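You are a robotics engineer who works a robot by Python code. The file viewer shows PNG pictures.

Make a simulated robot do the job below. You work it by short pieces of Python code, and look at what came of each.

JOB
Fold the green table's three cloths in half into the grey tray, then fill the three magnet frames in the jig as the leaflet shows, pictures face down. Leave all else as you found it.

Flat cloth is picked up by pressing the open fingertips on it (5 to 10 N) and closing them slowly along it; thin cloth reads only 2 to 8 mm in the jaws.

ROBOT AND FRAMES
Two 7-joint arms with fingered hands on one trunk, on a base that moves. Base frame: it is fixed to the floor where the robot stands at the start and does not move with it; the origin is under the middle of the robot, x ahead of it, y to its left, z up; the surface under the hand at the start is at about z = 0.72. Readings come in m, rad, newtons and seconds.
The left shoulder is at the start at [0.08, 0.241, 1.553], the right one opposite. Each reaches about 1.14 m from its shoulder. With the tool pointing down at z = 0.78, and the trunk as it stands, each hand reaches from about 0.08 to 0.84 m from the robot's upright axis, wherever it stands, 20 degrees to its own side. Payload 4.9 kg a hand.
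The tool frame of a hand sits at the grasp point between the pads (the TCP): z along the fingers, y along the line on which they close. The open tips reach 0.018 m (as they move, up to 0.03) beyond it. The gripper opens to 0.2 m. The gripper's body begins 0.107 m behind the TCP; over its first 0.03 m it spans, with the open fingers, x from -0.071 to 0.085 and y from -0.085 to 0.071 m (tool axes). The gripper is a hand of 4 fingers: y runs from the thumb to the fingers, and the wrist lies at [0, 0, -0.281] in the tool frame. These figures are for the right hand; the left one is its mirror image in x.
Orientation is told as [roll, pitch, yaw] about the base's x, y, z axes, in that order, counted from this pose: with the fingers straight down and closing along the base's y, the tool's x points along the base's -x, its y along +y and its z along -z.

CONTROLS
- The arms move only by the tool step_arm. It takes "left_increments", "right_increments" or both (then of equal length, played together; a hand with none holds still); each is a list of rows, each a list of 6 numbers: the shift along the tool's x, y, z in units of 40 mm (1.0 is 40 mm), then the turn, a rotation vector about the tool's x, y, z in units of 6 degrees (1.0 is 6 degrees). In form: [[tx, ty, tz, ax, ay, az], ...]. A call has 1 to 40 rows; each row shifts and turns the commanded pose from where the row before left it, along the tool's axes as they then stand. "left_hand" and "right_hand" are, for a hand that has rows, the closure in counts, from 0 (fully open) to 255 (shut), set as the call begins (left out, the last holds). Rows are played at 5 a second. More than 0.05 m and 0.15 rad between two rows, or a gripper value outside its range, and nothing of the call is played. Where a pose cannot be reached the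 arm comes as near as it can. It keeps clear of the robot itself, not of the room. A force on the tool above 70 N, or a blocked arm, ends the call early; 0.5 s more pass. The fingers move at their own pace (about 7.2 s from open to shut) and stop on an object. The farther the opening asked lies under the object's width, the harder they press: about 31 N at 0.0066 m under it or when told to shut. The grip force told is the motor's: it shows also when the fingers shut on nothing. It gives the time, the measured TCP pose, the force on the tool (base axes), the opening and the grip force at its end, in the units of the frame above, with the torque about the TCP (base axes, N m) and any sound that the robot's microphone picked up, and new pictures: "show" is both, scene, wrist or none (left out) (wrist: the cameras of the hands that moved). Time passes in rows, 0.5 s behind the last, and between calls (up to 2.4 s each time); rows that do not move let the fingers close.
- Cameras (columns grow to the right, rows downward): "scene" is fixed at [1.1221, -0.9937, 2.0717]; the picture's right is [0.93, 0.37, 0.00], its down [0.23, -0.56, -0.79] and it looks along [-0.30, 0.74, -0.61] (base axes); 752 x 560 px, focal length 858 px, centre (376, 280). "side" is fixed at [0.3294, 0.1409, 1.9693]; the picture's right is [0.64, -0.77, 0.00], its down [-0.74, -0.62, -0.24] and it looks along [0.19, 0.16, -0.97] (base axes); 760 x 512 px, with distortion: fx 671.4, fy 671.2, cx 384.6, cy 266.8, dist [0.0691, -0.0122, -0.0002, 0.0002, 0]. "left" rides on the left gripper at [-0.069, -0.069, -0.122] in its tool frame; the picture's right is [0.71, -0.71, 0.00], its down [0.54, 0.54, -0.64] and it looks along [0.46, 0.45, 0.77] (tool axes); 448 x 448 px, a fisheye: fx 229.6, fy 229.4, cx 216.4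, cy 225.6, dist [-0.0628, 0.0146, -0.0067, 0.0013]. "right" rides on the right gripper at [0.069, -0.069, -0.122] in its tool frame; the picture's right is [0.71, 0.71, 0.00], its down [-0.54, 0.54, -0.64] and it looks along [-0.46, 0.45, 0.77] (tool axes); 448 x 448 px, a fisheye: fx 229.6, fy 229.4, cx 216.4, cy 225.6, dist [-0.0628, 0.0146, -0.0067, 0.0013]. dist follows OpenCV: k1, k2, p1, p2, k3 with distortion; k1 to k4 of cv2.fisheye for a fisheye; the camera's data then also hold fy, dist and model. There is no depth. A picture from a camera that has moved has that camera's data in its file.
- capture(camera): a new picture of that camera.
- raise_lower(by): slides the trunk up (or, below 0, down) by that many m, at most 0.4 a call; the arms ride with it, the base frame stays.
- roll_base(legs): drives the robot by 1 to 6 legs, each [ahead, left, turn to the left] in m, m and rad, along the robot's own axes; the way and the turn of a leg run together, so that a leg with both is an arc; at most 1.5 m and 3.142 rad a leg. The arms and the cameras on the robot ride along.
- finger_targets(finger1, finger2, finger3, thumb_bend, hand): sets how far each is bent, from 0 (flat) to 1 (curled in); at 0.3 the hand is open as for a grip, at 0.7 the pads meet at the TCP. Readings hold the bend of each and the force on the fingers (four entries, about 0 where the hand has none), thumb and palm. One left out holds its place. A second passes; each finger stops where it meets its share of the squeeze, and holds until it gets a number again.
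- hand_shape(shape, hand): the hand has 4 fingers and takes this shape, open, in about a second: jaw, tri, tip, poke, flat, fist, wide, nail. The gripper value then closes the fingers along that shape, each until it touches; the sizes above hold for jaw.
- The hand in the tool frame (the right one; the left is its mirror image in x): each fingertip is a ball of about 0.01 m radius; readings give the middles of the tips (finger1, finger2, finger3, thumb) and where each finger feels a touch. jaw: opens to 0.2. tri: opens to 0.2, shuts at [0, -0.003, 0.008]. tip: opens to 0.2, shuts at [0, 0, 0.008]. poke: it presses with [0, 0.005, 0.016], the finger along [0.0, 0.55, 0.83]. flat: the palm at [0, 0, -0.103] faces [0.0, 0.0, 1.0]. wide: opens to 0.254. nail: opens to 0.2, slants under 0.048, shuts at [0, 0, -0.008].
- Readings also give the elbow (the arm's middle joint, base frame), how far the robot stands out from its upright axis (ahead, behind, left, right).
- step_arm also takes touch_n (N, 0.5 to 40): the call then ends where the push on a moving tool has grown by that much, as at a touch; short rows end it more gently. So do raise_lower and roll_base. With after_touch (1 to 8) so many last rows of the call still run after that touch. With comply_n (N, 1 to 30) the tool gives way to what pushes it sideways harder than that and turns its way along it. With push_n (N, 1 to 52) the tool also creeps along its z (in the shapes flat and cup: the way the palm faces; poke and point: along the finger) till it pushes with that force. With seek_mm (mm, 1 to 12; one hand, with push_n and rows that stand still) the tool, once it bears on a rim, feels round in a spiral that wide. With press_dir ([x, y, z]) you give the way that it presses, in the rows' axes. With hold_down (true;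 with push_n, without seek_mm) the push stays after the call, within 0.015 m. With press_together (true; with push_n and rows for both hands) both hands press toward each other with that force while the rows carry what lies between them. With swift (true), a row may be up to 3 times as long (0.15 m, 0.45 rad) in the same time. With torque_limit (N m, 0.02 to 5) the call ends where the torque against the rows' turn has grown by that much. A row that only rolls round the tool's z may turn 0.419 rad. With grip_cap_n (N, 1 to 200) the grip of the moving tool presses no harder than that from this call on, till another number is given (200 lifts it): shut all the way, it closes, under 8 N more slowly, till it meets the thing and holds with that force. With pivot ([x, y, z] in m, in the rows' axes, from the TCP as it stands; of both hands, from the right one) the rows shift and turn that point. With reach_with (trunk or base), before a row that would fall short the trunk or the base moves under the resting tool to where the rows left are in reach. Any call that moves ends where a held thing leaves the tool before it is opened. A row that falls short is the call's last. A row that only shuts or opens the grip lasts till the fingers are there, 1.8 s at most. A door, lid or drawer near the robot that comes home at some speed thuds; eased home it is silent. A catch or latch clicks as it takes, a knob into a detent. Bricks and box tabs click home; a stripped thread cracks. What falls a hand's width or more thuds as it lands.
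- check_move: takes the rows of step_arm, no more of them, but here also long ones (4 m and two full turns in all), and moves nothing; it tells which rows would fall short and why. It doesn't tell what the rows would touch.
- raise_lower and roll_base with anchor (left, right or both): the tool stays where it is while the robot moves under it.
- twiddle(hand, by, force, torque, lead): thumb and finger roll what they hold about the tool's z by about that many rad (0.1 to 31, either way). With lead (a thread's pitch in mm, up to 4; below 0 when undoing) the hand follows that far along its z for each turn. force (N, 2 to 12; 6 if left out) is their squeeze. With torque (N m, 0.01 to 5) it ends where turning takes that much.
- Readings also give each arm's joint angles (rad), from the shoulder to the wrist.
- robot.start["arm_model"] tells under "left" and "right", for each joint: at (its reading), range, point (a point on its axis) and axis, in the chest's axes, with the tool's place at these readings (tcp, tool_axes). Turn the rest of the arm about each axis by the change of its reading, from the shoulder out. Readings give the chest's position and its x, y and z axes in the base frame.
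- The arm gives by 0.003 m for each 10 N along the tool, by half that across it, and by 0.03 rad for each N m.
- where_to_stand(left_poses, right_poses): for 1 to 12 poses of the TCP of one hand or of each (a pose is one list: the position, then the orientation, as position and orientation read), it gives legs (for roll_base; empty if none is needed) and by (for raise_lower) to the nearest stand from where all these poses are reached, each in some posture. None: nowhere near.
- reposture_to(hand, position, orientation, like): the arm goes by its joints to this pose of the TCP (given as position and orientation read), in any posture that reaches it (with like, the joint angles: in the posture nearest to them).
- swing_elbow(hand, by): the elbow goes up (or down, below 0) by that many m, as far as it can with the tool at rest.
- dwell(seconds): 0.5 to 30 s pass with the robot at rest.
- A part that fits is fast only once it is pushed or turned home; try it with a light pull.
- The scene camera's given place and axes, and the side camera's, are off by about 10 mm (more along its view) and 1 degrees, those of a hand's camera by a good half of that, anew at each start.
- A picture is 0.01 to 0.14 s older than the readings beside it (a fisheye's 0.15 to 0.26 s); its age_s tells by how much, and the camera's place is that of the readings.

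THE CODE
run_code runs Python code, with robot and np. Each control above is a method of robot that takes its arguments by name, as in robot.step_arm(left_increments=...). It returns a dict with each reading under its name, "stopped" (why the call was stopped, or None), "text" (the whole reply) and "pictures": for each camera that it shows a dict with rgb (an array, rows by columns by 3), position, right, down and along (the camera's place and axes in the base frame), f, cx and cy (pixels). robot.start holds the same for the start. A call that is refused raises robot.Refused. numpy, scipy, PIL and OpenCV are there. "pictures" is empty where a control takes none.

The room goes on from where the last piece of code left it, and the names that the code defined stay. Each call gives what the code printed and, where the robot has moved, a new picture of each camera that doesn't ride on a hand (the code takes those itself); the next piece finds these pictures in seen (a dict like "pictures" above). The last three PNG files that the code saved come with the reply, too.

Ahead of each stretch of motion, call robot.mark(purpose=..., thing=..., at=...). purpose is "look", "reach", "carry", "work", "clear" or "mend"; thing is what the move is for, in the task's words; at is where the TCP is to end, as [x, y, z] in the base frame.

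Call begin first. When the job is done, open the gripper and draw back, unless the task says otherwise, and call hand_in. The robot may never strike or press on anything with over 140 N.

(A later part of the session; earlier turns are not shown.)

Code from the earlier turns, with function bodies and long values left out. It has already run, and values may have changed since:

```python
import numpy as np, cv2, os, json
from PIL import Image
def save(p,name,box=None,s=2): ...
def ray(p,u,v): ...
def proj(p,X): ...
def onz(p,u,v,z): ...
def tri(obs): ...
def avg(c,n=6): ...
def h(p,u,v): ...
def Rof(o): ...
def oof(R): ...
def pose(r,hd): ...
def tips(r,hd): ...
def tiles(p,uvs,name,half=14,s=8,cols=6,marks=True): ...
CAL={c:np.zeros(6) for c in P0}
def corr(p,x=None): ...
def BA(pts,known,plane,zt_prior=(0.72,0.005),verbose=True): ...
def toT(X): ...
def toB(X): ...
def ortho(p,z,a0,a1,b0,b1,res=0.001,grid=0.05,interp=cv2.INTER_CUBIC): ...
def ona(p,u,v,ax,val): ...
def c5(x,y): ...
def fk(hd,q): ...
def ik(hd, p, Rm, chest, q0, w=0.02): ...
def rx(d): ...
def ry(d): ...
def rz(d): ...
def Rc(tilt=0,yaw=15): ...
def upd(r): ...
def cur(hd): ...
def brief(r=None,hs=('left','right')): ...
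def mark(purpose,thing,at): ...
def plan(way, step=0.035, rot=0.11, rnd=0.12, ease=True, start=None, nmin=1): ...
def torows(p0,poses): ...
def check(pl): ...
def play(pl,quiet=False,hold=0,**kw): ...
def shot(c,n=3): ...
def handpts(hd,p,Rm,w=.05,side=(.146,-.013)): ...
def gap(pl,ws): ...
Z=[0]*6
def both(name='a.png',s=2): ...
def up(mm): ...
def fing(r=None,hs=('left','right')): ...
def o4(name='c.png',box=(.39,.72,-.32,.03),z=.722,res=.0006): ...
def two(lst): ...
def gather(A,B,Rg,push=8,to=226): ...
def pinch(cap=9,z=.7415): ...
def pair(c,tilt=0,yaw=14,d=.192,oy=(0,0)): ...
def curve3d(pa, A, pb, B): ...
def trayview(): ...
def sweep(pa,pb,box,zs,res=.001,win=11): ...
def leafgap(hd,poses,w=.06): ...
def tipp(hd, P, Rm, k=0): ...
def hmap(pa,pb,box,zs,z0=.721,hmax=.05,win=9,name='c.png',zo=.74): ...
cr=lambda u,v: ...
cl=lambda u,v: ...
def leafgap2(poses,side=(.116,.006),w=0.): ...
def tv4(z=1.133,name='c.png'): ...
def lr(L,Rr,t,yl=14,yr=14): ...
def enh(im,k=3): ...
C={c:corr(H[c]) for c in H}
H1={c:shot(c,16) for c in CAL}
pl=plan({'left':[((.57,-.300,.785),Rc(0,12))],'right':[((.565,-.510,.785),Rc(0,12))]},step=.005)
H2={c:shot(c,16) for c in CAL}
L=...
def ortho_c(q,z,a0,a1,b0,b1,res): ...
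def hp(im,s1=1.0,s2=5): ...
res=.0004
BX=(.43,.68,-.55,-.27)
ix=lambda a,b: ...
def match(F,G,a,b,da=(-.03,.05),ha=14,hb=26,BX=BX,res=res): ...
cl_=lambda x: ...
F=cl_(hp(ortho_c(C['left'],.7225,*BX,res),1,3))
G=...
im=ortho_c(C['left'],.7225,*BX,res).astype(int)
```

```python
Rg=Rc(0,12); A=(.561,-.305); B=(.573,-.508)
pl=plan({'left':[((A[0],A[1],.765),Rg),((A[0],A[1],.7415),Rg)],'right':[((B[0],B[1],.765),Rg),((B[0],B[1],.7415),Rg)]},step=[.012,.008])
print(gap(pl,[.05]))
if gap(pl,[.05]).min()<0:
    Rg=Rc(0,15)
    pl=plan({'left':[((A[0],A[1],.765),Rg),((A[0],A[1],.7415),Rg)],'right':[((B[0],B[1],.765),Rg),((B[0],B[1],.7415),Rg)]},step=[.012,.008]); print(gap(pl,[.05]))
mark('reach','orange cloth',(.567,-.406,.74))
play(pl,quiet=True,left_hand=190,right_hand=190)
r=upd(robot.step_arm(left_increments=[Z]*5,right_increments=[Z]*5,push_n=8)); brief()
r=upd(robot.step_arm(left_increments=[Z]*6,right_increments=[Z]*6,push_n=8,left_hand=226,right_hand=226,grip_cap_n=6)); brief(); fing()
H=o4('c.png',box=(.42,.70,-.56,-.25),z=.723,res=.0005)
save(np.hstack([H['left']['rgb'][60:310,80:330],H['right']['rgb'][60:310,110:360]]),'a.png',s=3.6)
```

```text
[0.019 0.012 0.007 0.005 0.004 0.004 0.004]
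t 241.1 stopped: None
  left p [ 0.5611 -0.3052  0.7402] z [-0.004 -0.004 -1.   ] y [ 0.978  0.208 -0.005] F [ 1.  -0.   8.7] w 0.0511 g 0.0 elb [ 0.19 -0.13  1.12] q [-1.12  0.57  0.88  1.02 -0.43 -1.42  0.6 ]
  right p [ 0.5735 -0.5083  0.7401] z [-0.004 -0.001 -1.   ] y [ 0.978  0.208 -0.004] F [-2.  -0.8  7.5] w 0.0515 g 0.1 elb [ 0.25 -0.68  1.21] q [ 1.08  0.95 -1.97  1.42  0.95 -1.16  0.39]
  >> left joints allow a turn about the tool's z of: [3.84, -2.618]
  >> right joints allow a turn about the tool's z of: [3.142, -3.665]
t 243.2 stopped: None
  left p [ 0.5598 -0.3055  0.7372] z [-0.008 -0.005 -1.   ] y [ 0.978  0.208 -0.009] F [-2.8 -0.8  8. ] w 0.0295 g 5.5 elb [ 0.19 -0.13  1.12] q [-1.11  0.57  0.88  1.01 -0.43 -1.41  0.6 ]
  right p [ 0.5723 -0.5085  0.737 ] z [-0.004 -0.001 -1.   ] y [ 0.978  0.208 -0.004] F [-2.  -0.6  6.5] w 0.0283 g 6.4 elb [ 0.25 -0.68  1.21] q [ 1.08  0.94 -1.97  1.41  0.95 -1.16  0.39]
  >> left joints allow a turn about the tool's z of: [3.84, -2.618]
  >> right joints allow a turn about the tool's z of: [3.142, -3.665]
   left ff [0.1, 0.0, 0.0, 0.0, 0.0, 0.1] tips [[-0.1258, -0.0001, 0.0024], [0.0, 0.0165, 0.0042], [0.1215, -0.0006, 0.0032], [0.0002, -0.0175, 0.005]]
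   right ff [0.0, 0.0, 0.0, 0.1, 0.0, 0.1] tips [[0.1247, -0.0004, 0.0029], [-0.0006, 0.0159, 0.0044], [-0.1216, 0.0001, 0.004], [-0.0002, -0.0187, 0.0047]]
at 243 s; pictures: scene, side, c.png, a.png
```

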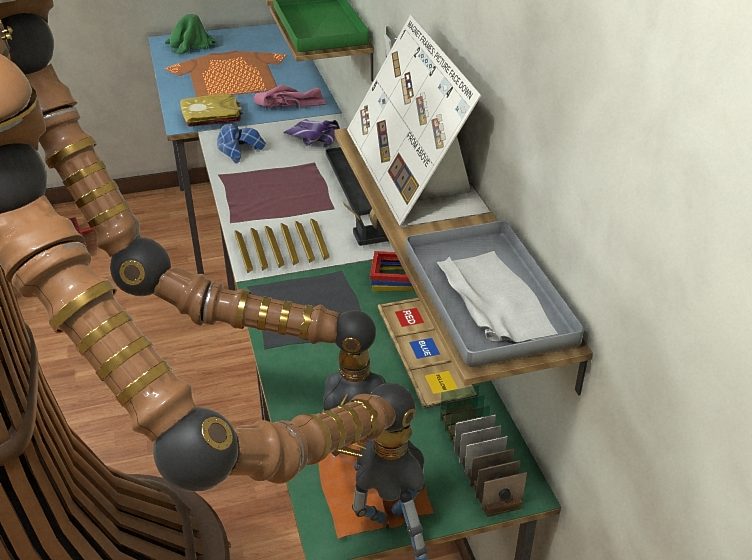

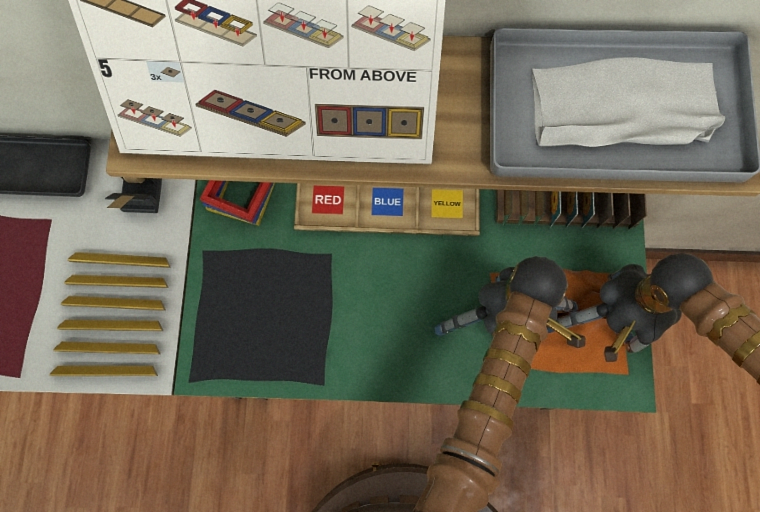

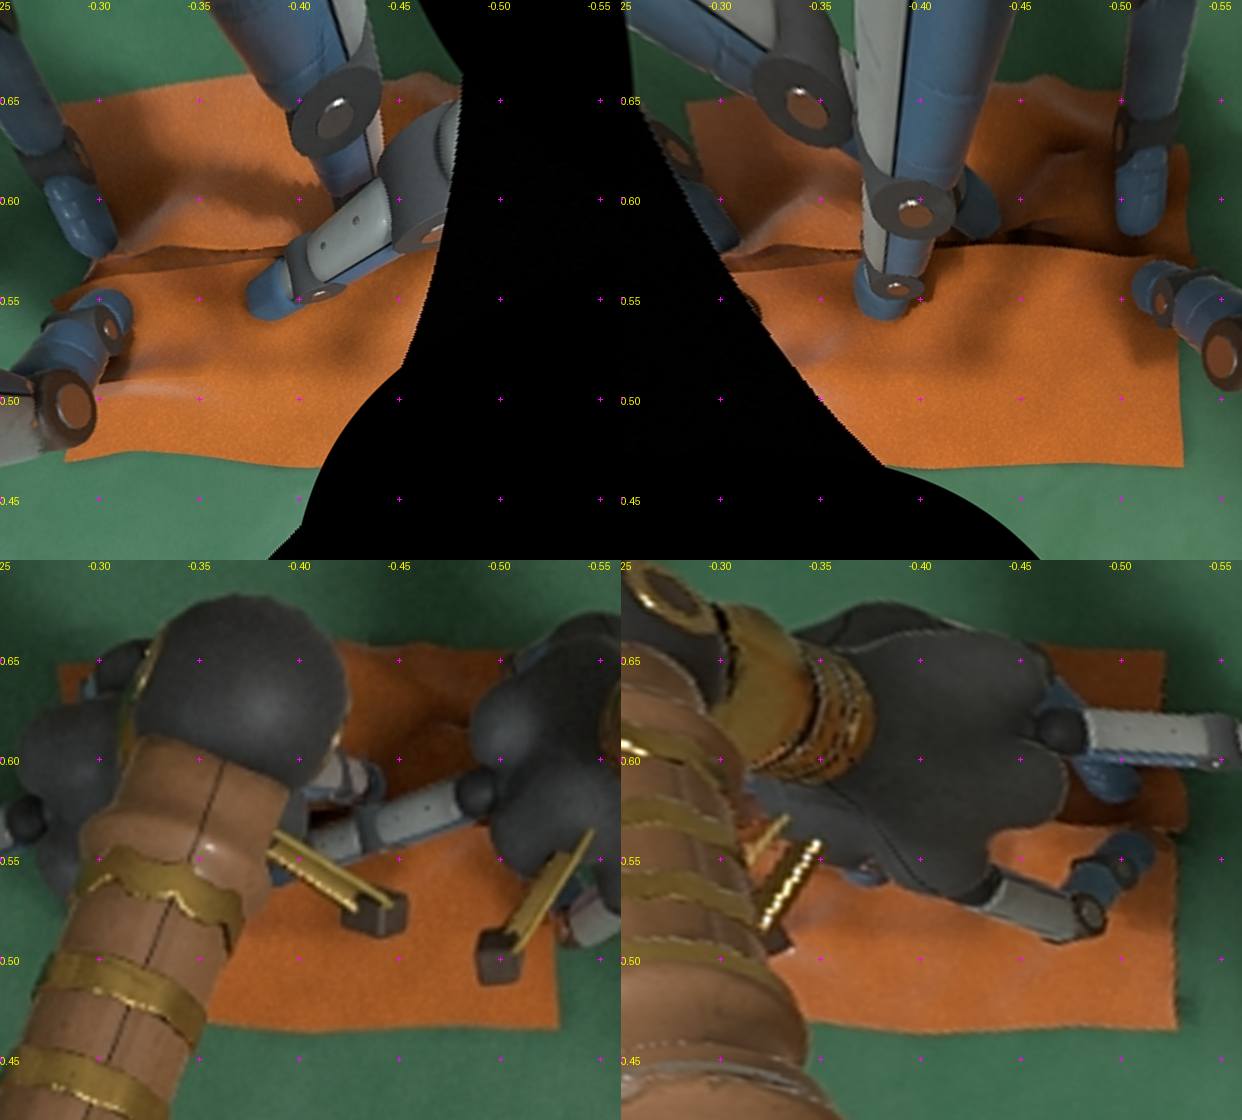

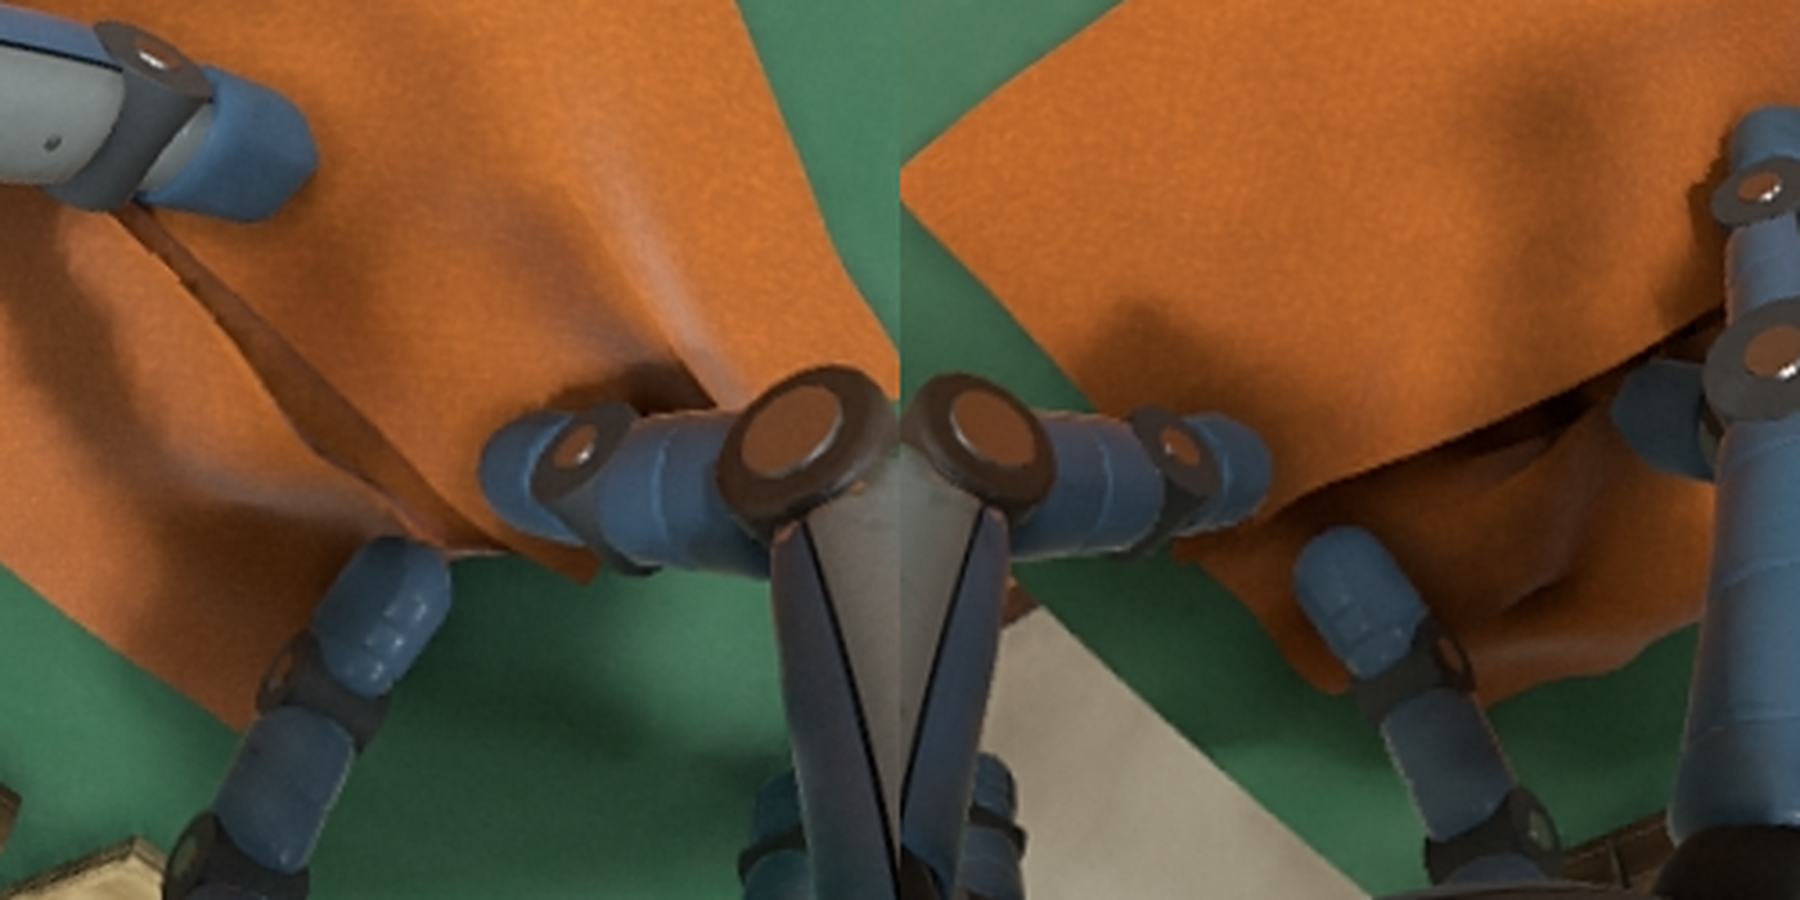

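```python
pL,_=cur('left'); pR,_=cur('right')
pl=plan({'left':[((pL[0]+.001,pL[1],.7375),Rg)],'right':[((pR[0],pR[1],.7370),Rg)]},step=.005,ease=False)
r=play(pl,hold=8,left_hand=255,right_hand=255,grip_cap_n=9); fing()
H=both()
save(np.hstack([H['left']['rgb'][90:310,100:320],H['right']['rgb'][90:310,110:330]]),'c.png',s=4)
```

```text
t 245.5 stopped: None
  left p [ 0.5612 -0.3059  0.7368] z [ 0.004 -0.003 -1.   ] y [0.979 0.206 0.003] F [-1.8 -0.8  5.9] w 0.0176 g 9.2 elb [ 0.19 -0.13  1.12] q [-1.12  0.57  0.88  1.01 -0.43 -1.4   0.61]
  right p [ 0.5721 -0.5083  0.7368] z [-0.004 -0.001 -1.   ] y [ 0.978  0.208 -0.004] F [-3.1 -0.9  7.5] w 0.0193 g 9.1 elb [ 0.25 -0.68  1.21] q [ 1.08  0.94 -1.97  1.41  0.95 -1.16  0.39]
  >> left joints allow a turn about the tool's z of: [3.84, -2.618]
  >> right joints allow a turn about the tool's z of: [3.142, -3.665]
   left ff [0.0, 0.1, 0.0, 0.1, 0.3, 0.0] tips [[-0.1167, -0.0005, 0.0043], [0.0002, 0.0107, 0.0028], [0.1158, 0.0003, 0.0064], [0.0, -0.0122, 0.0056]]
   right ff [0.1, 0.0, 0.0, 0.0, 0.1, 0.0] tips [[0.1264, -0.0002, 0.003], [-0.0007, 0.0095, 0.0017], [-0.115, 0.0, 0.0059], [-0.0005, -0.0123, 0.0047]]
at 245 s; pictures: scene, side, a.png, c.png
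```

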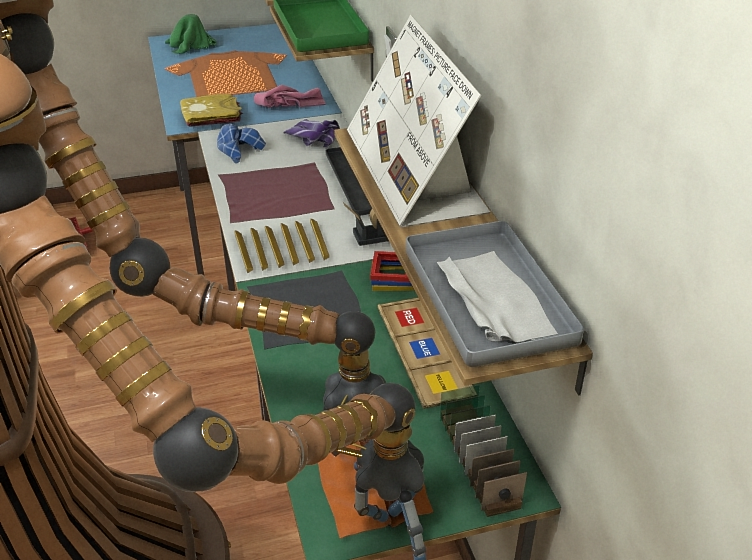

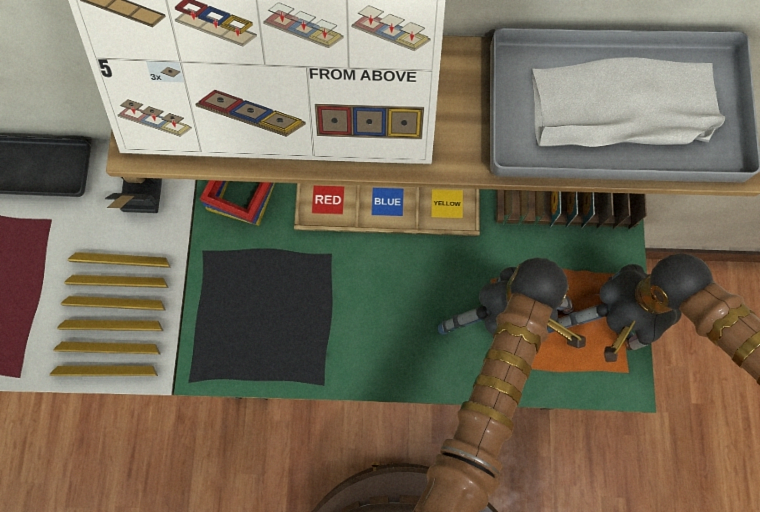

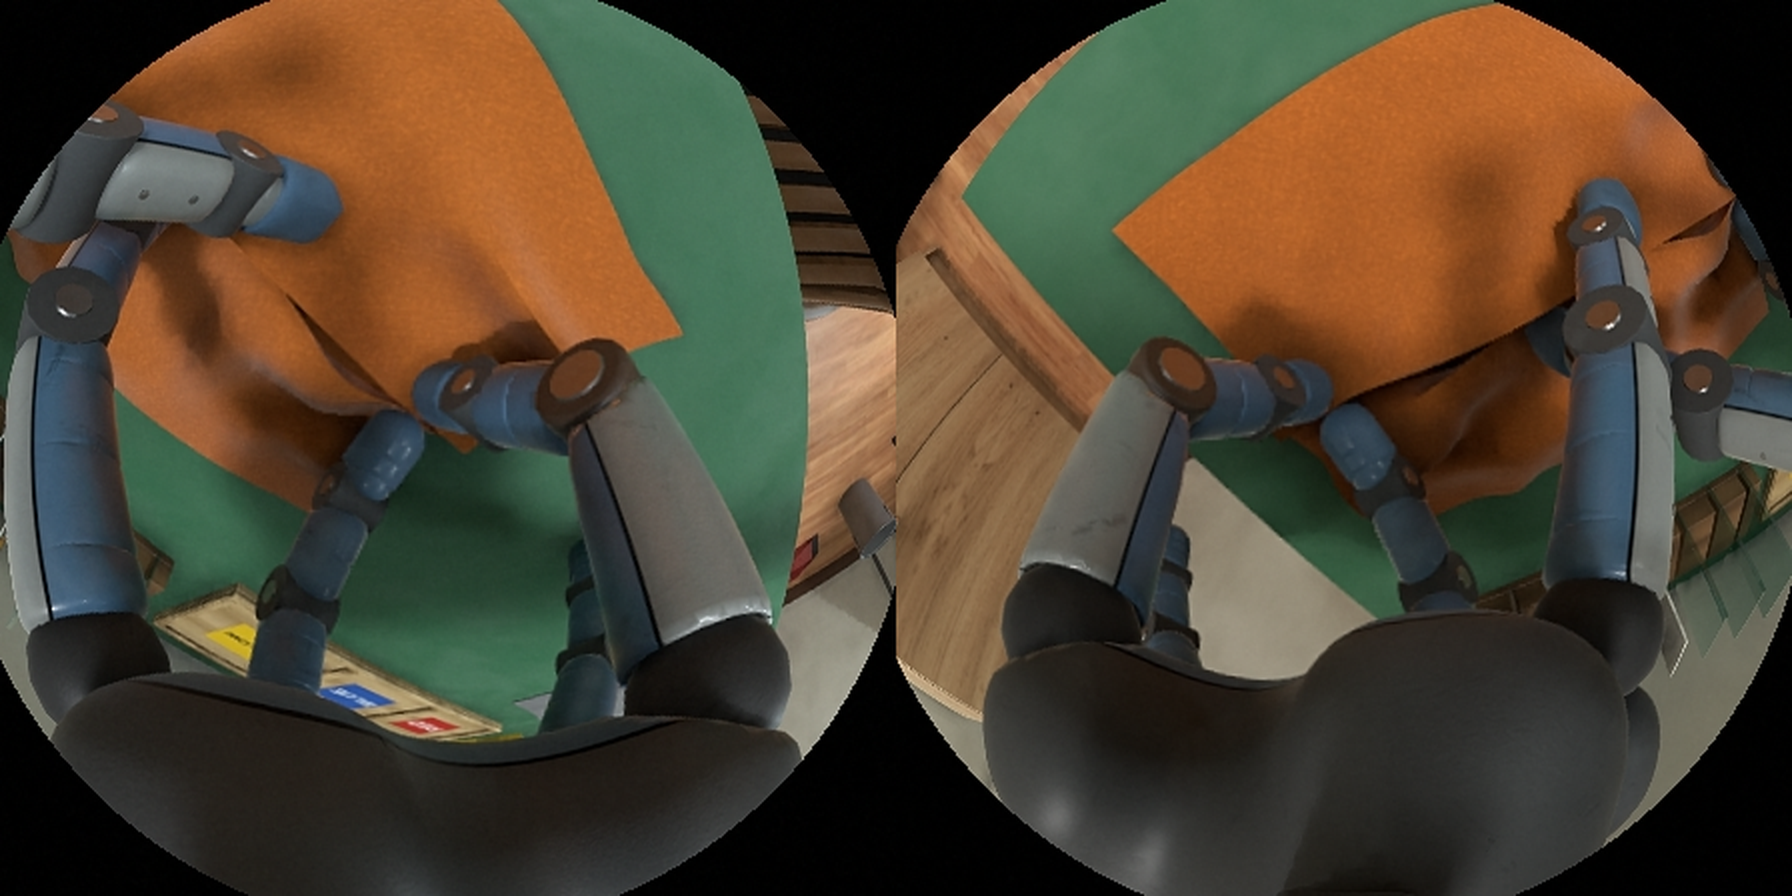

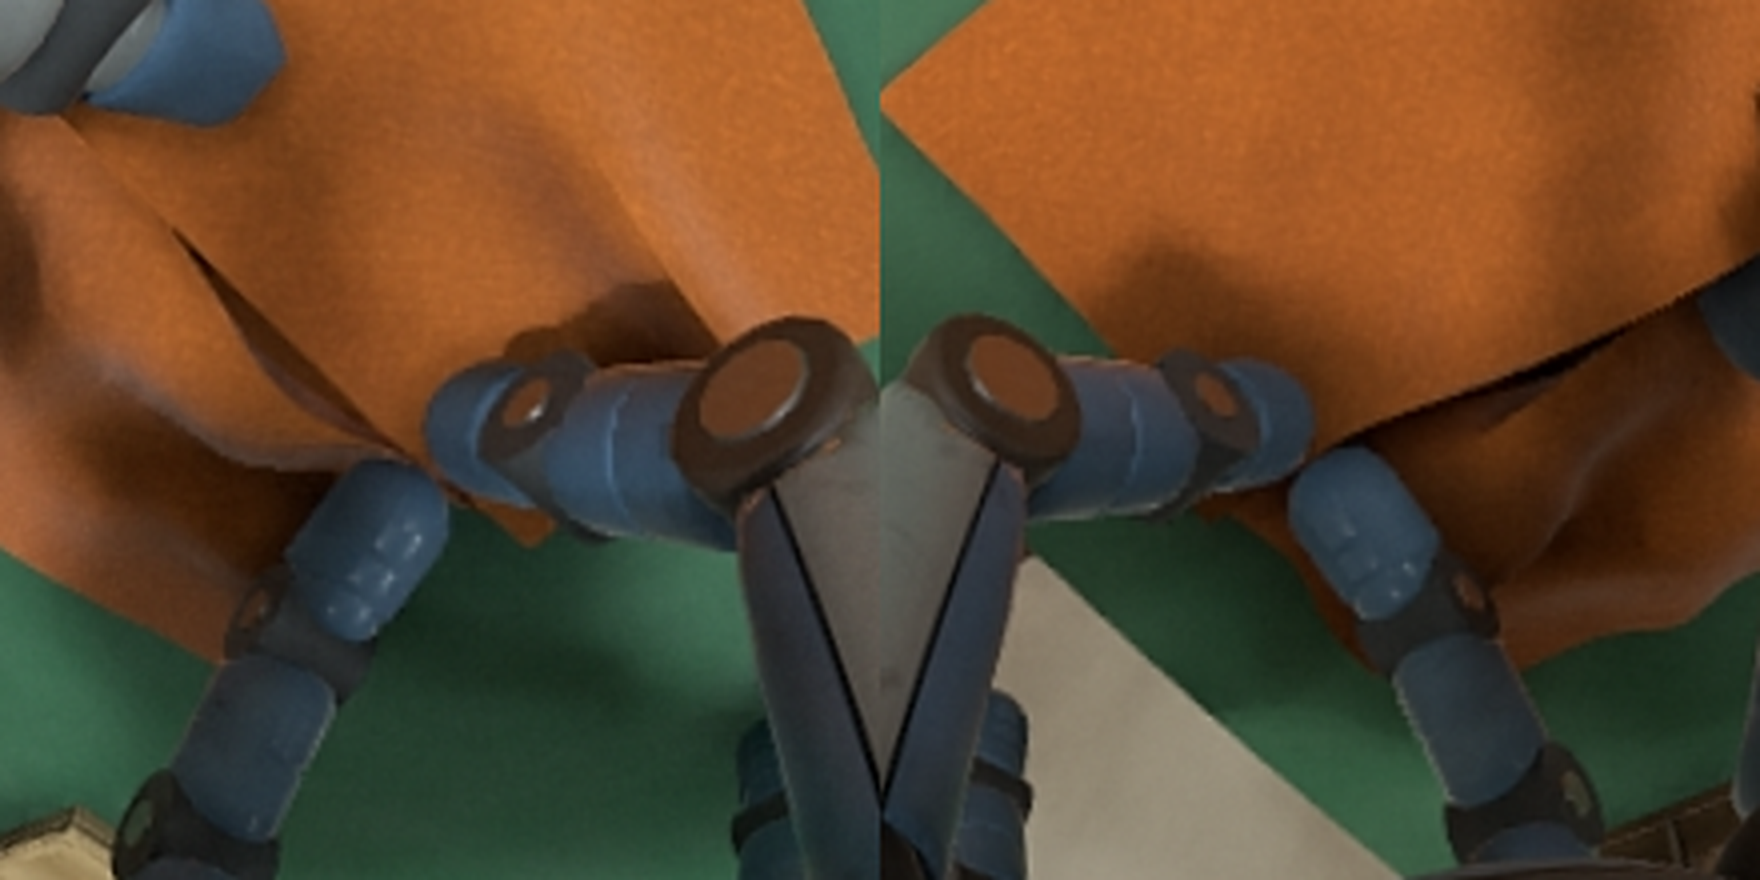

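```python
pL,_=cur('left'); pR,_=cur('right')
pl=plan({'left':[((pL[0],pL[1],.745),Rg),((pL[0]+.001,pL[1],.775),Rg)],'right':[((pR[0],pR[1],.745),Rg),((pR[0]-.001,pR[1],.775),Rg)]},step=[.003,.008])
r=play(pl); fing()
H=both()
save(np.hstack([H['left']['rgb'][90:310,100:320],H['right']['rgb'][90:310,110:330]]),'c.png',s=4)
```

```text
t 247.6 stopped: None
  left p [ 0.5628 -0.3051  0.7736] z [ 0.005 -0.001 -1.   ] y [0.979 0.206 0.005] F [ 0.9 -1.3 -2.2] w 0.0148 g 9.0 elb [ 0.18 -0.13  1.12] q [-1.15  0.56  0.87  1.13 -0.42 -1.5   0.6 ]
  right p [ 0.5723 -0.5089  0.7729] z [ 0.006 -0.003 -1.   ] y [0.978 0.208 0.005] F [-0.3 -0.4  0.9] w 0.0148 g 9.0 elb [ 0.24 -0.7   1.22] q [ 1.12  0.98 -1.96  1.52  0.95 -1.22  0.42]
  >> left joints allow a turn about the tool's z of: [3.84, -2.618]
  >> right joints allow a turn about the tool's z of: [3.142, -3.665]
   left ff [0.0, 0.0, 0.0, 0.0, 0.0, 0.0] tips [[-0.1162, -0.0004, 0.0059], [-0.0003, 0.0087, 0.0034], [0.1158, 0.0003, 0.0064], [0.0004, -0.0101, 0.0051]]
   right ff [0.0, 0.0, 0.0, 0.1, 0.0, 0.1] tips [[0.126, 0.0001, 0.0018], [0.0002, 0.0078, 0.0029], [-0.115, 0.0, 0.0059], [0.0004, -0.01, 0.0048]]
at 248 s; pictures: scene, side, a.png, c.png
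```

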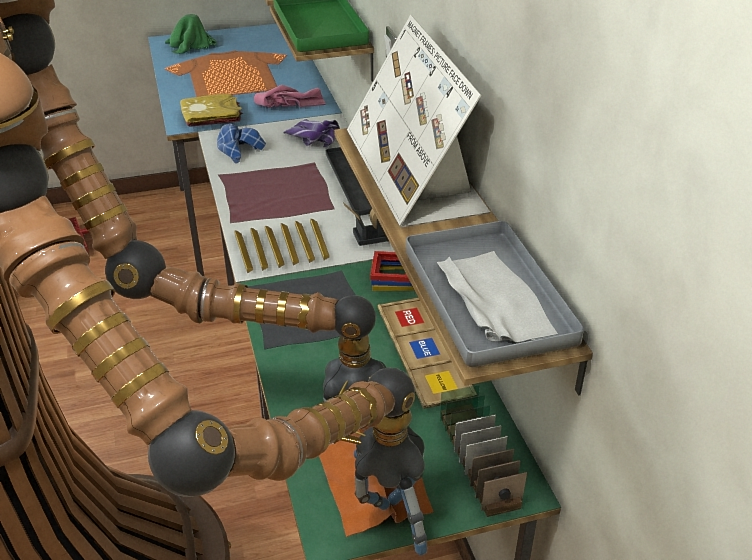

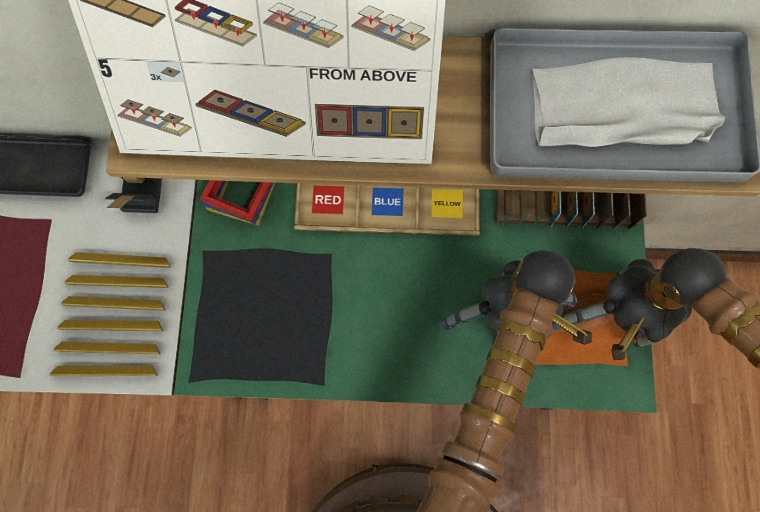

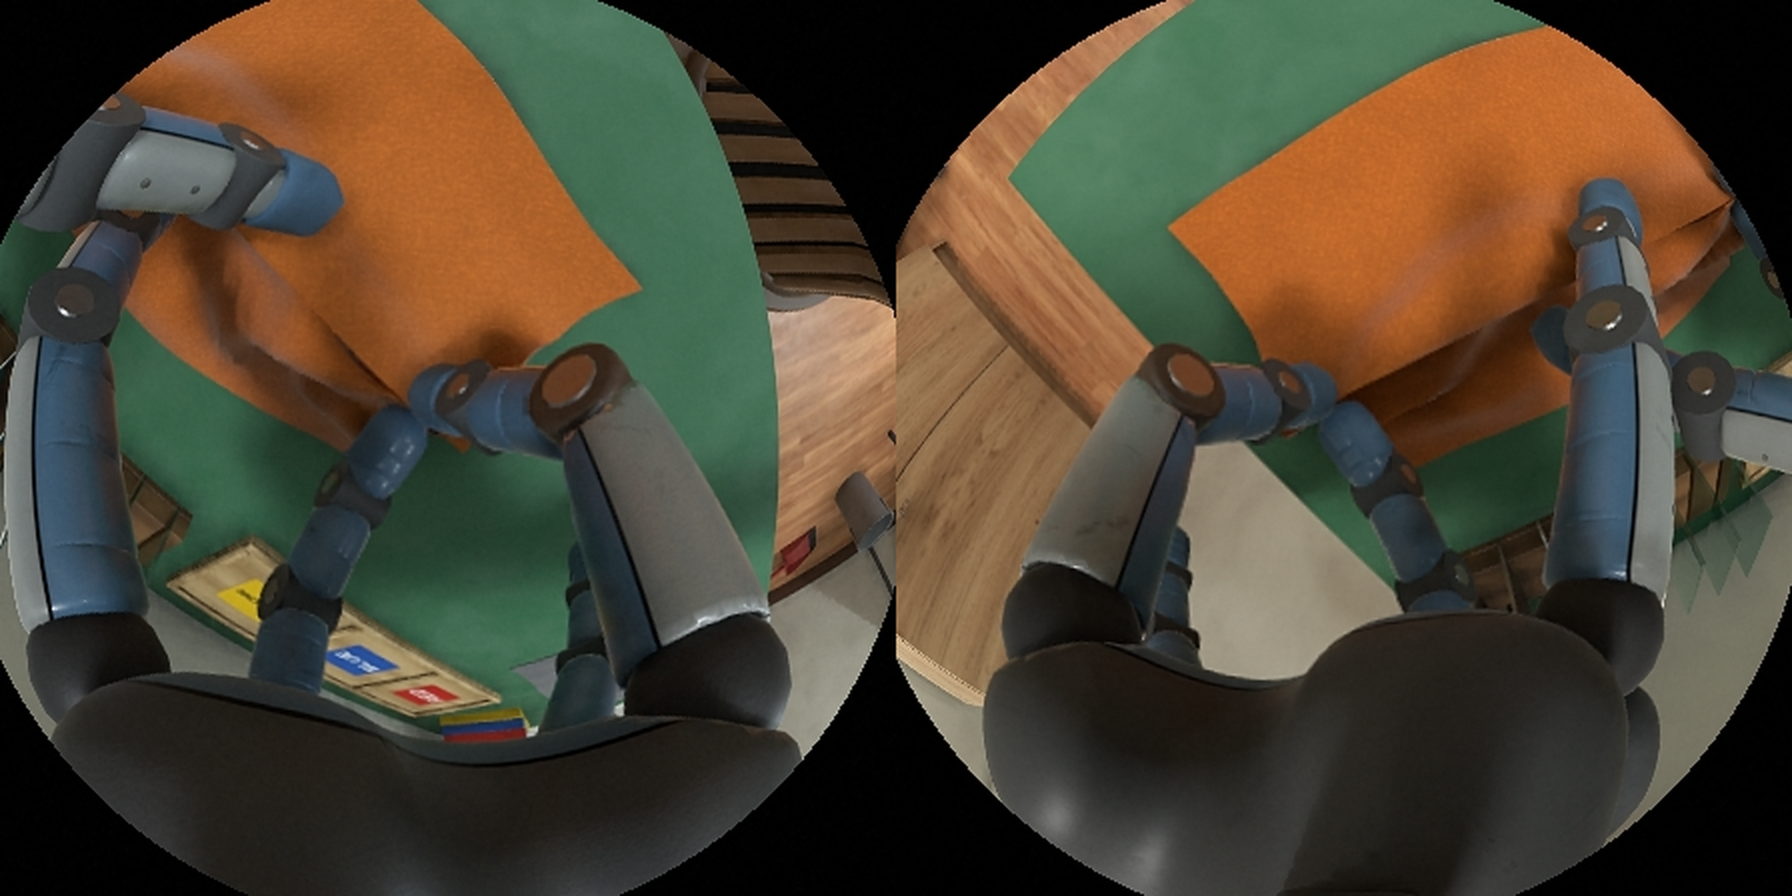

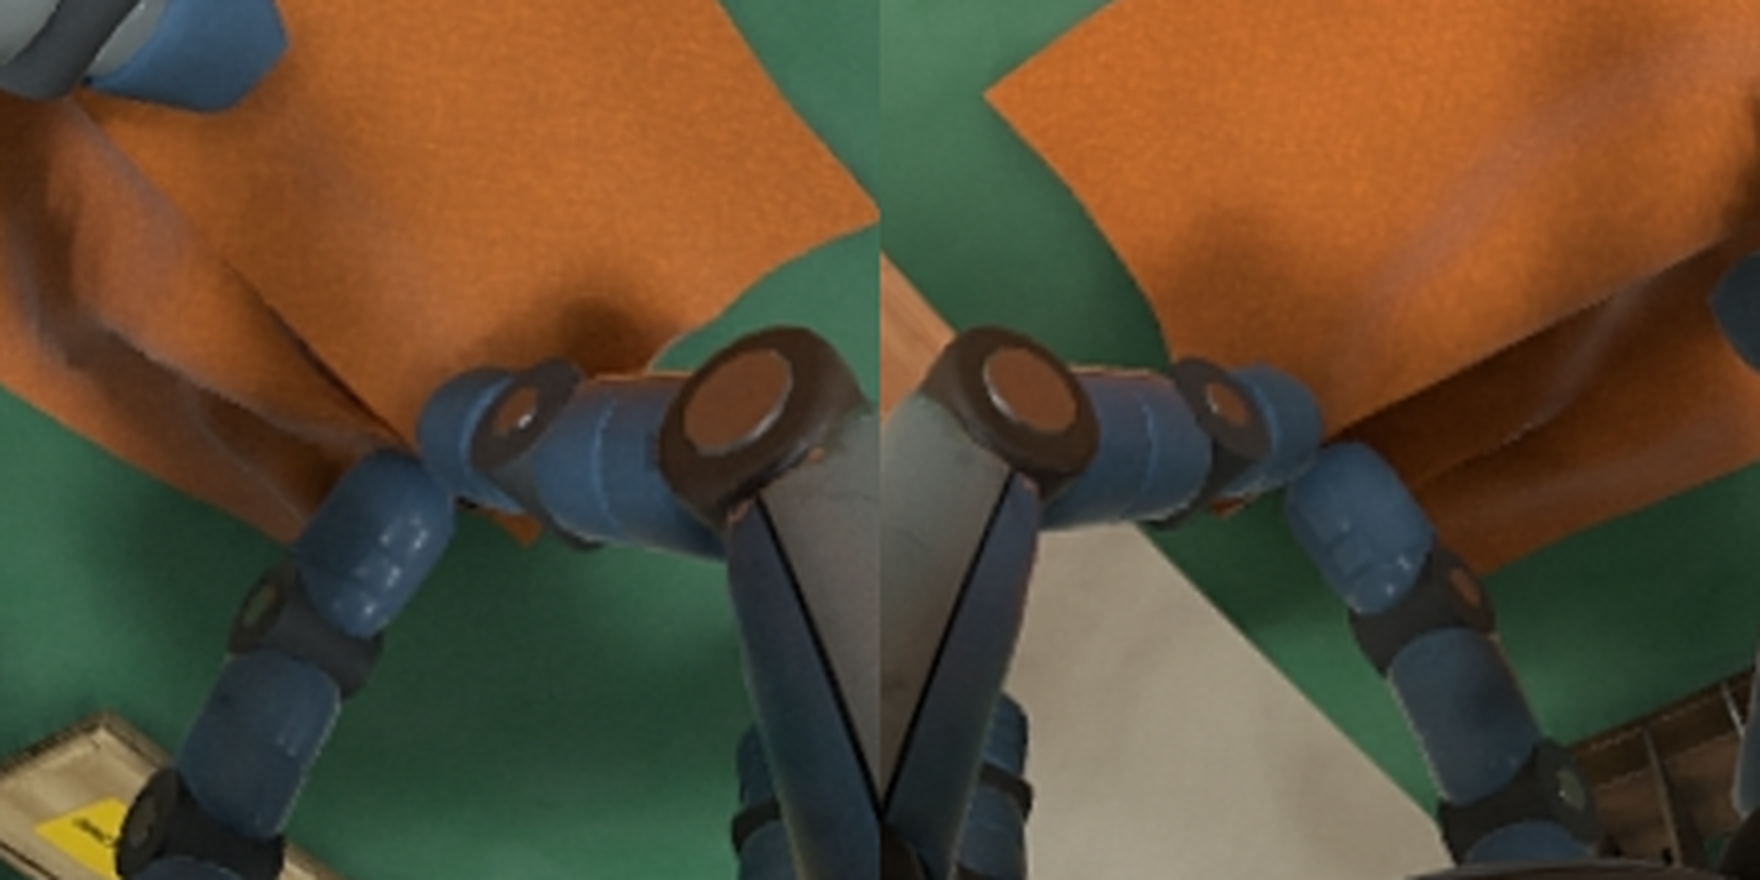

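```python
mark('carry','orange cloth',(.74,-.405,1.16))
pl=plan({'left':[((.565,-.305,.812),Rc(0,13))],'right':[((.568,-.508,.812),Rc(0,13))]},step=.012)
r=play(pl)
H=o4('c.png',box=(.42,.70,-.56,-.25),z=.723,res=.0005)
save(H['scene'],'b.png',(310,410,440,550),7)
```

```text
t 249.0 stopped: None
  left p [ 0.565  -0.3052  0.8117] z [-0.005  0.002 -1.   ] y [ 0.974  0.225 -0.004] F [ 1.5 -1.4 -1.6] w 0.0149 g 9.3 elb [ 0.18 -0.14  1.12] q [-1.16  0.56  0.87  1.21 -0.42 -1.6   0.6 ]
  right p [ 0.5679 -0.5077  0.8121] z [-0.003  0.002 -1.   ] y [ 0.974  0.225 -0.002] F [-1.9  1.2  0.5] w 0.0126 g 8.8 elb [ 0.24 -0.72  1.24] q [ 1.14  1.03 -1.95  1.61  0.98 -1.27  0.43]
  >> left joints allow a turn about the tool's z of: [3.84, -2.793]
  >> right joints allow a turn about the tool's z of: [3.142, -3.665]
at 249 s; pictures: scene, side, c.png, b.png
```

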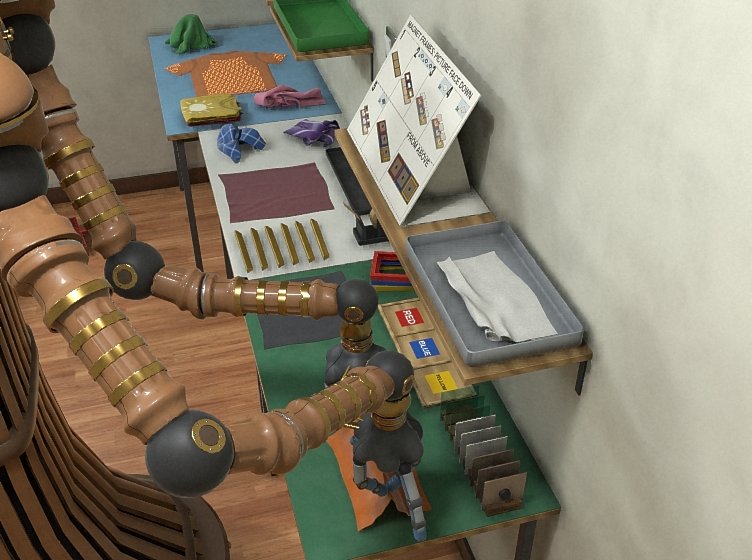

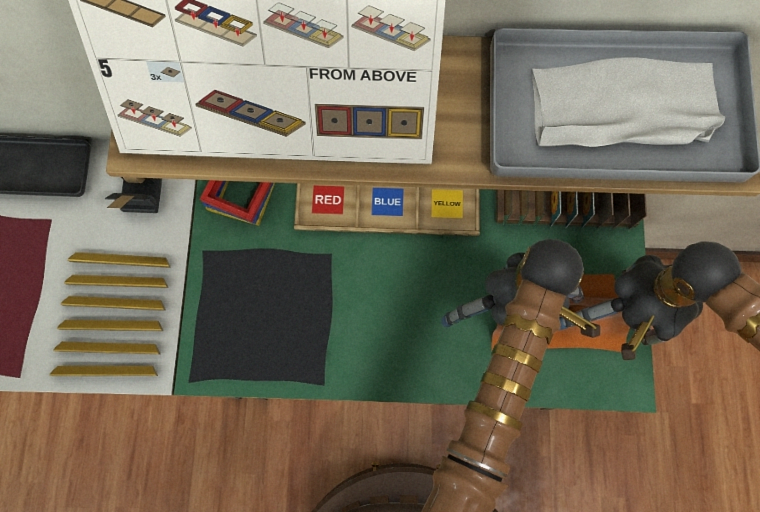

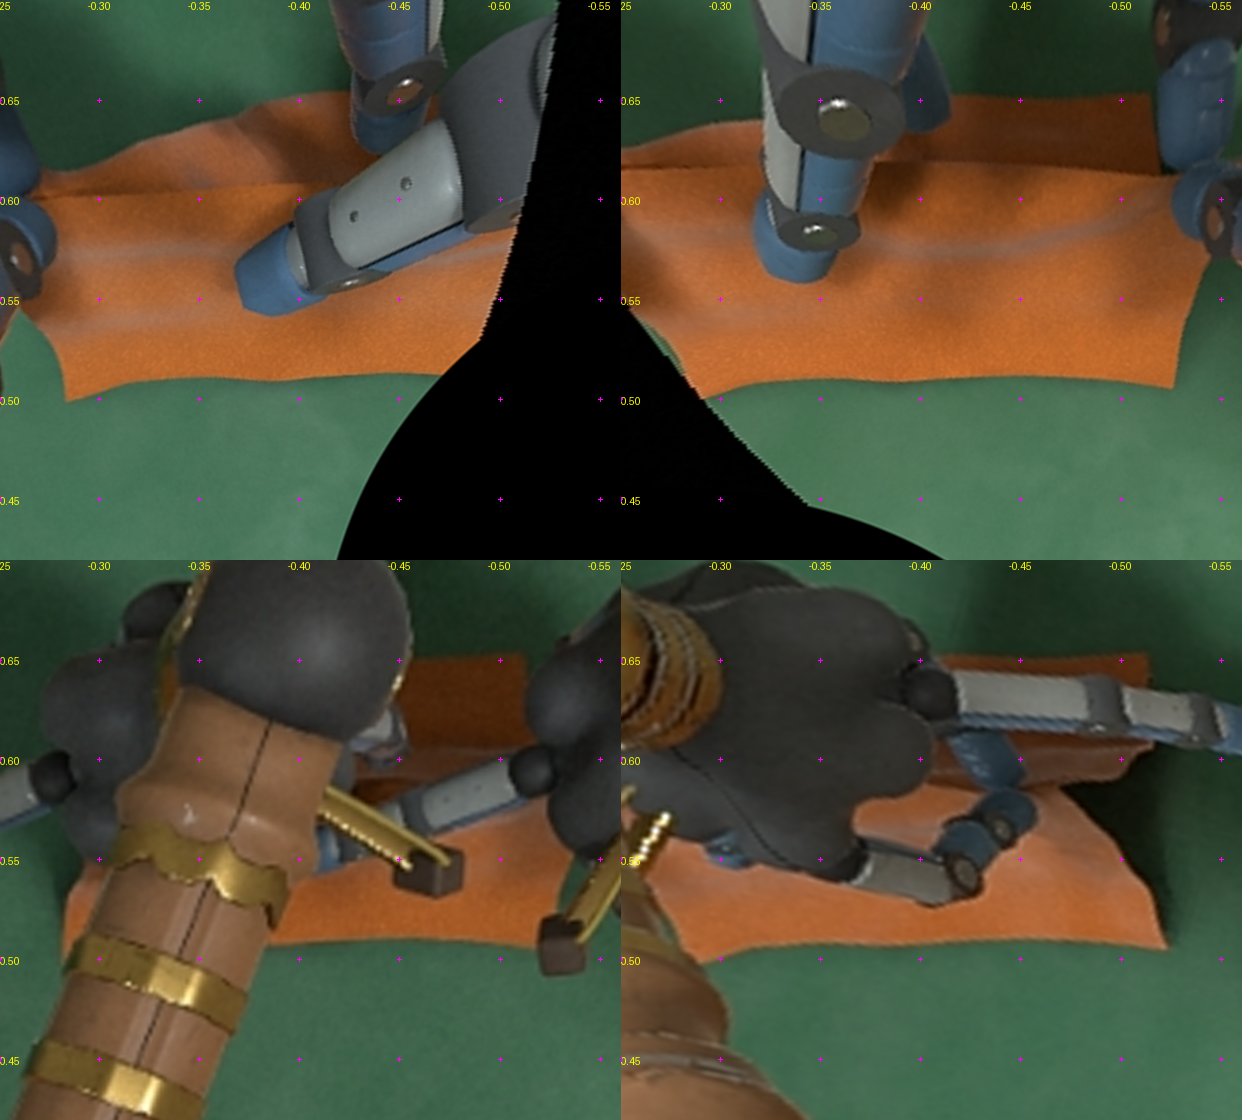

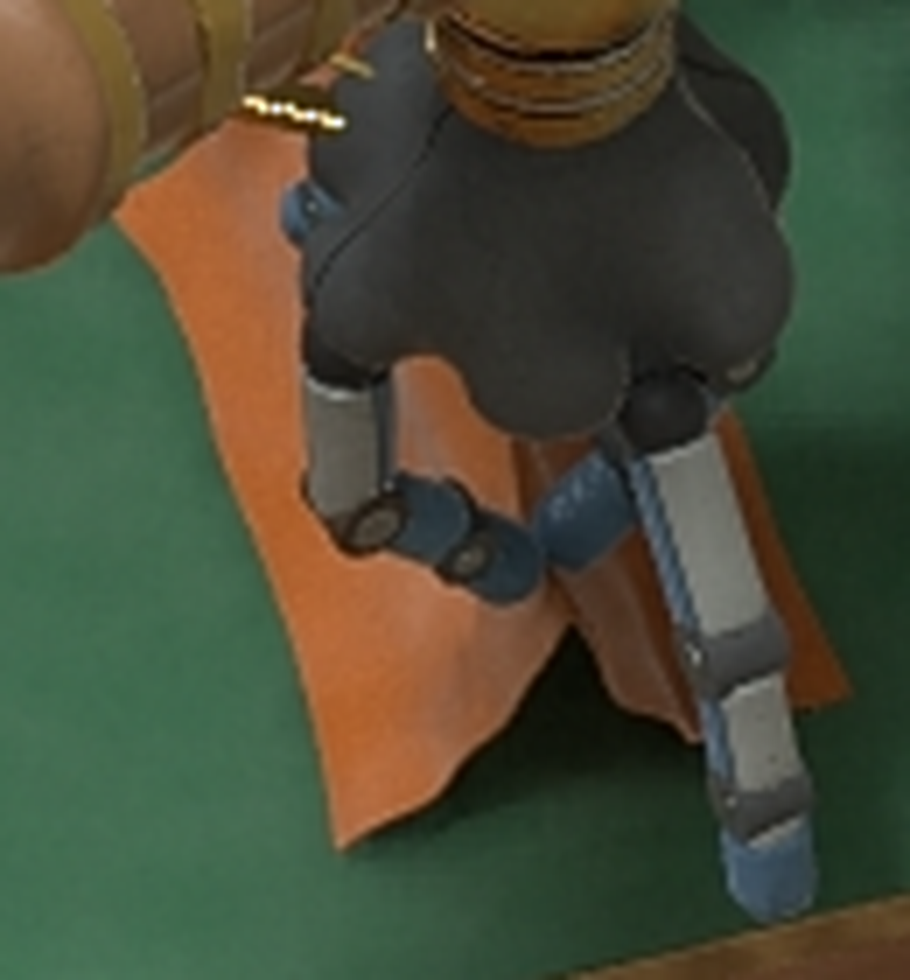

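```python
H={c:shot(c,12) for c in CAL}; C={c:corr(H[c]) for c in H}
save(H['scene'],'b.png',(345,470,435,545),12)
save(H['left'],'a.png',(60,60,320,280),5)
```

```text
at 249 s; pictures: b.png, a.png
```

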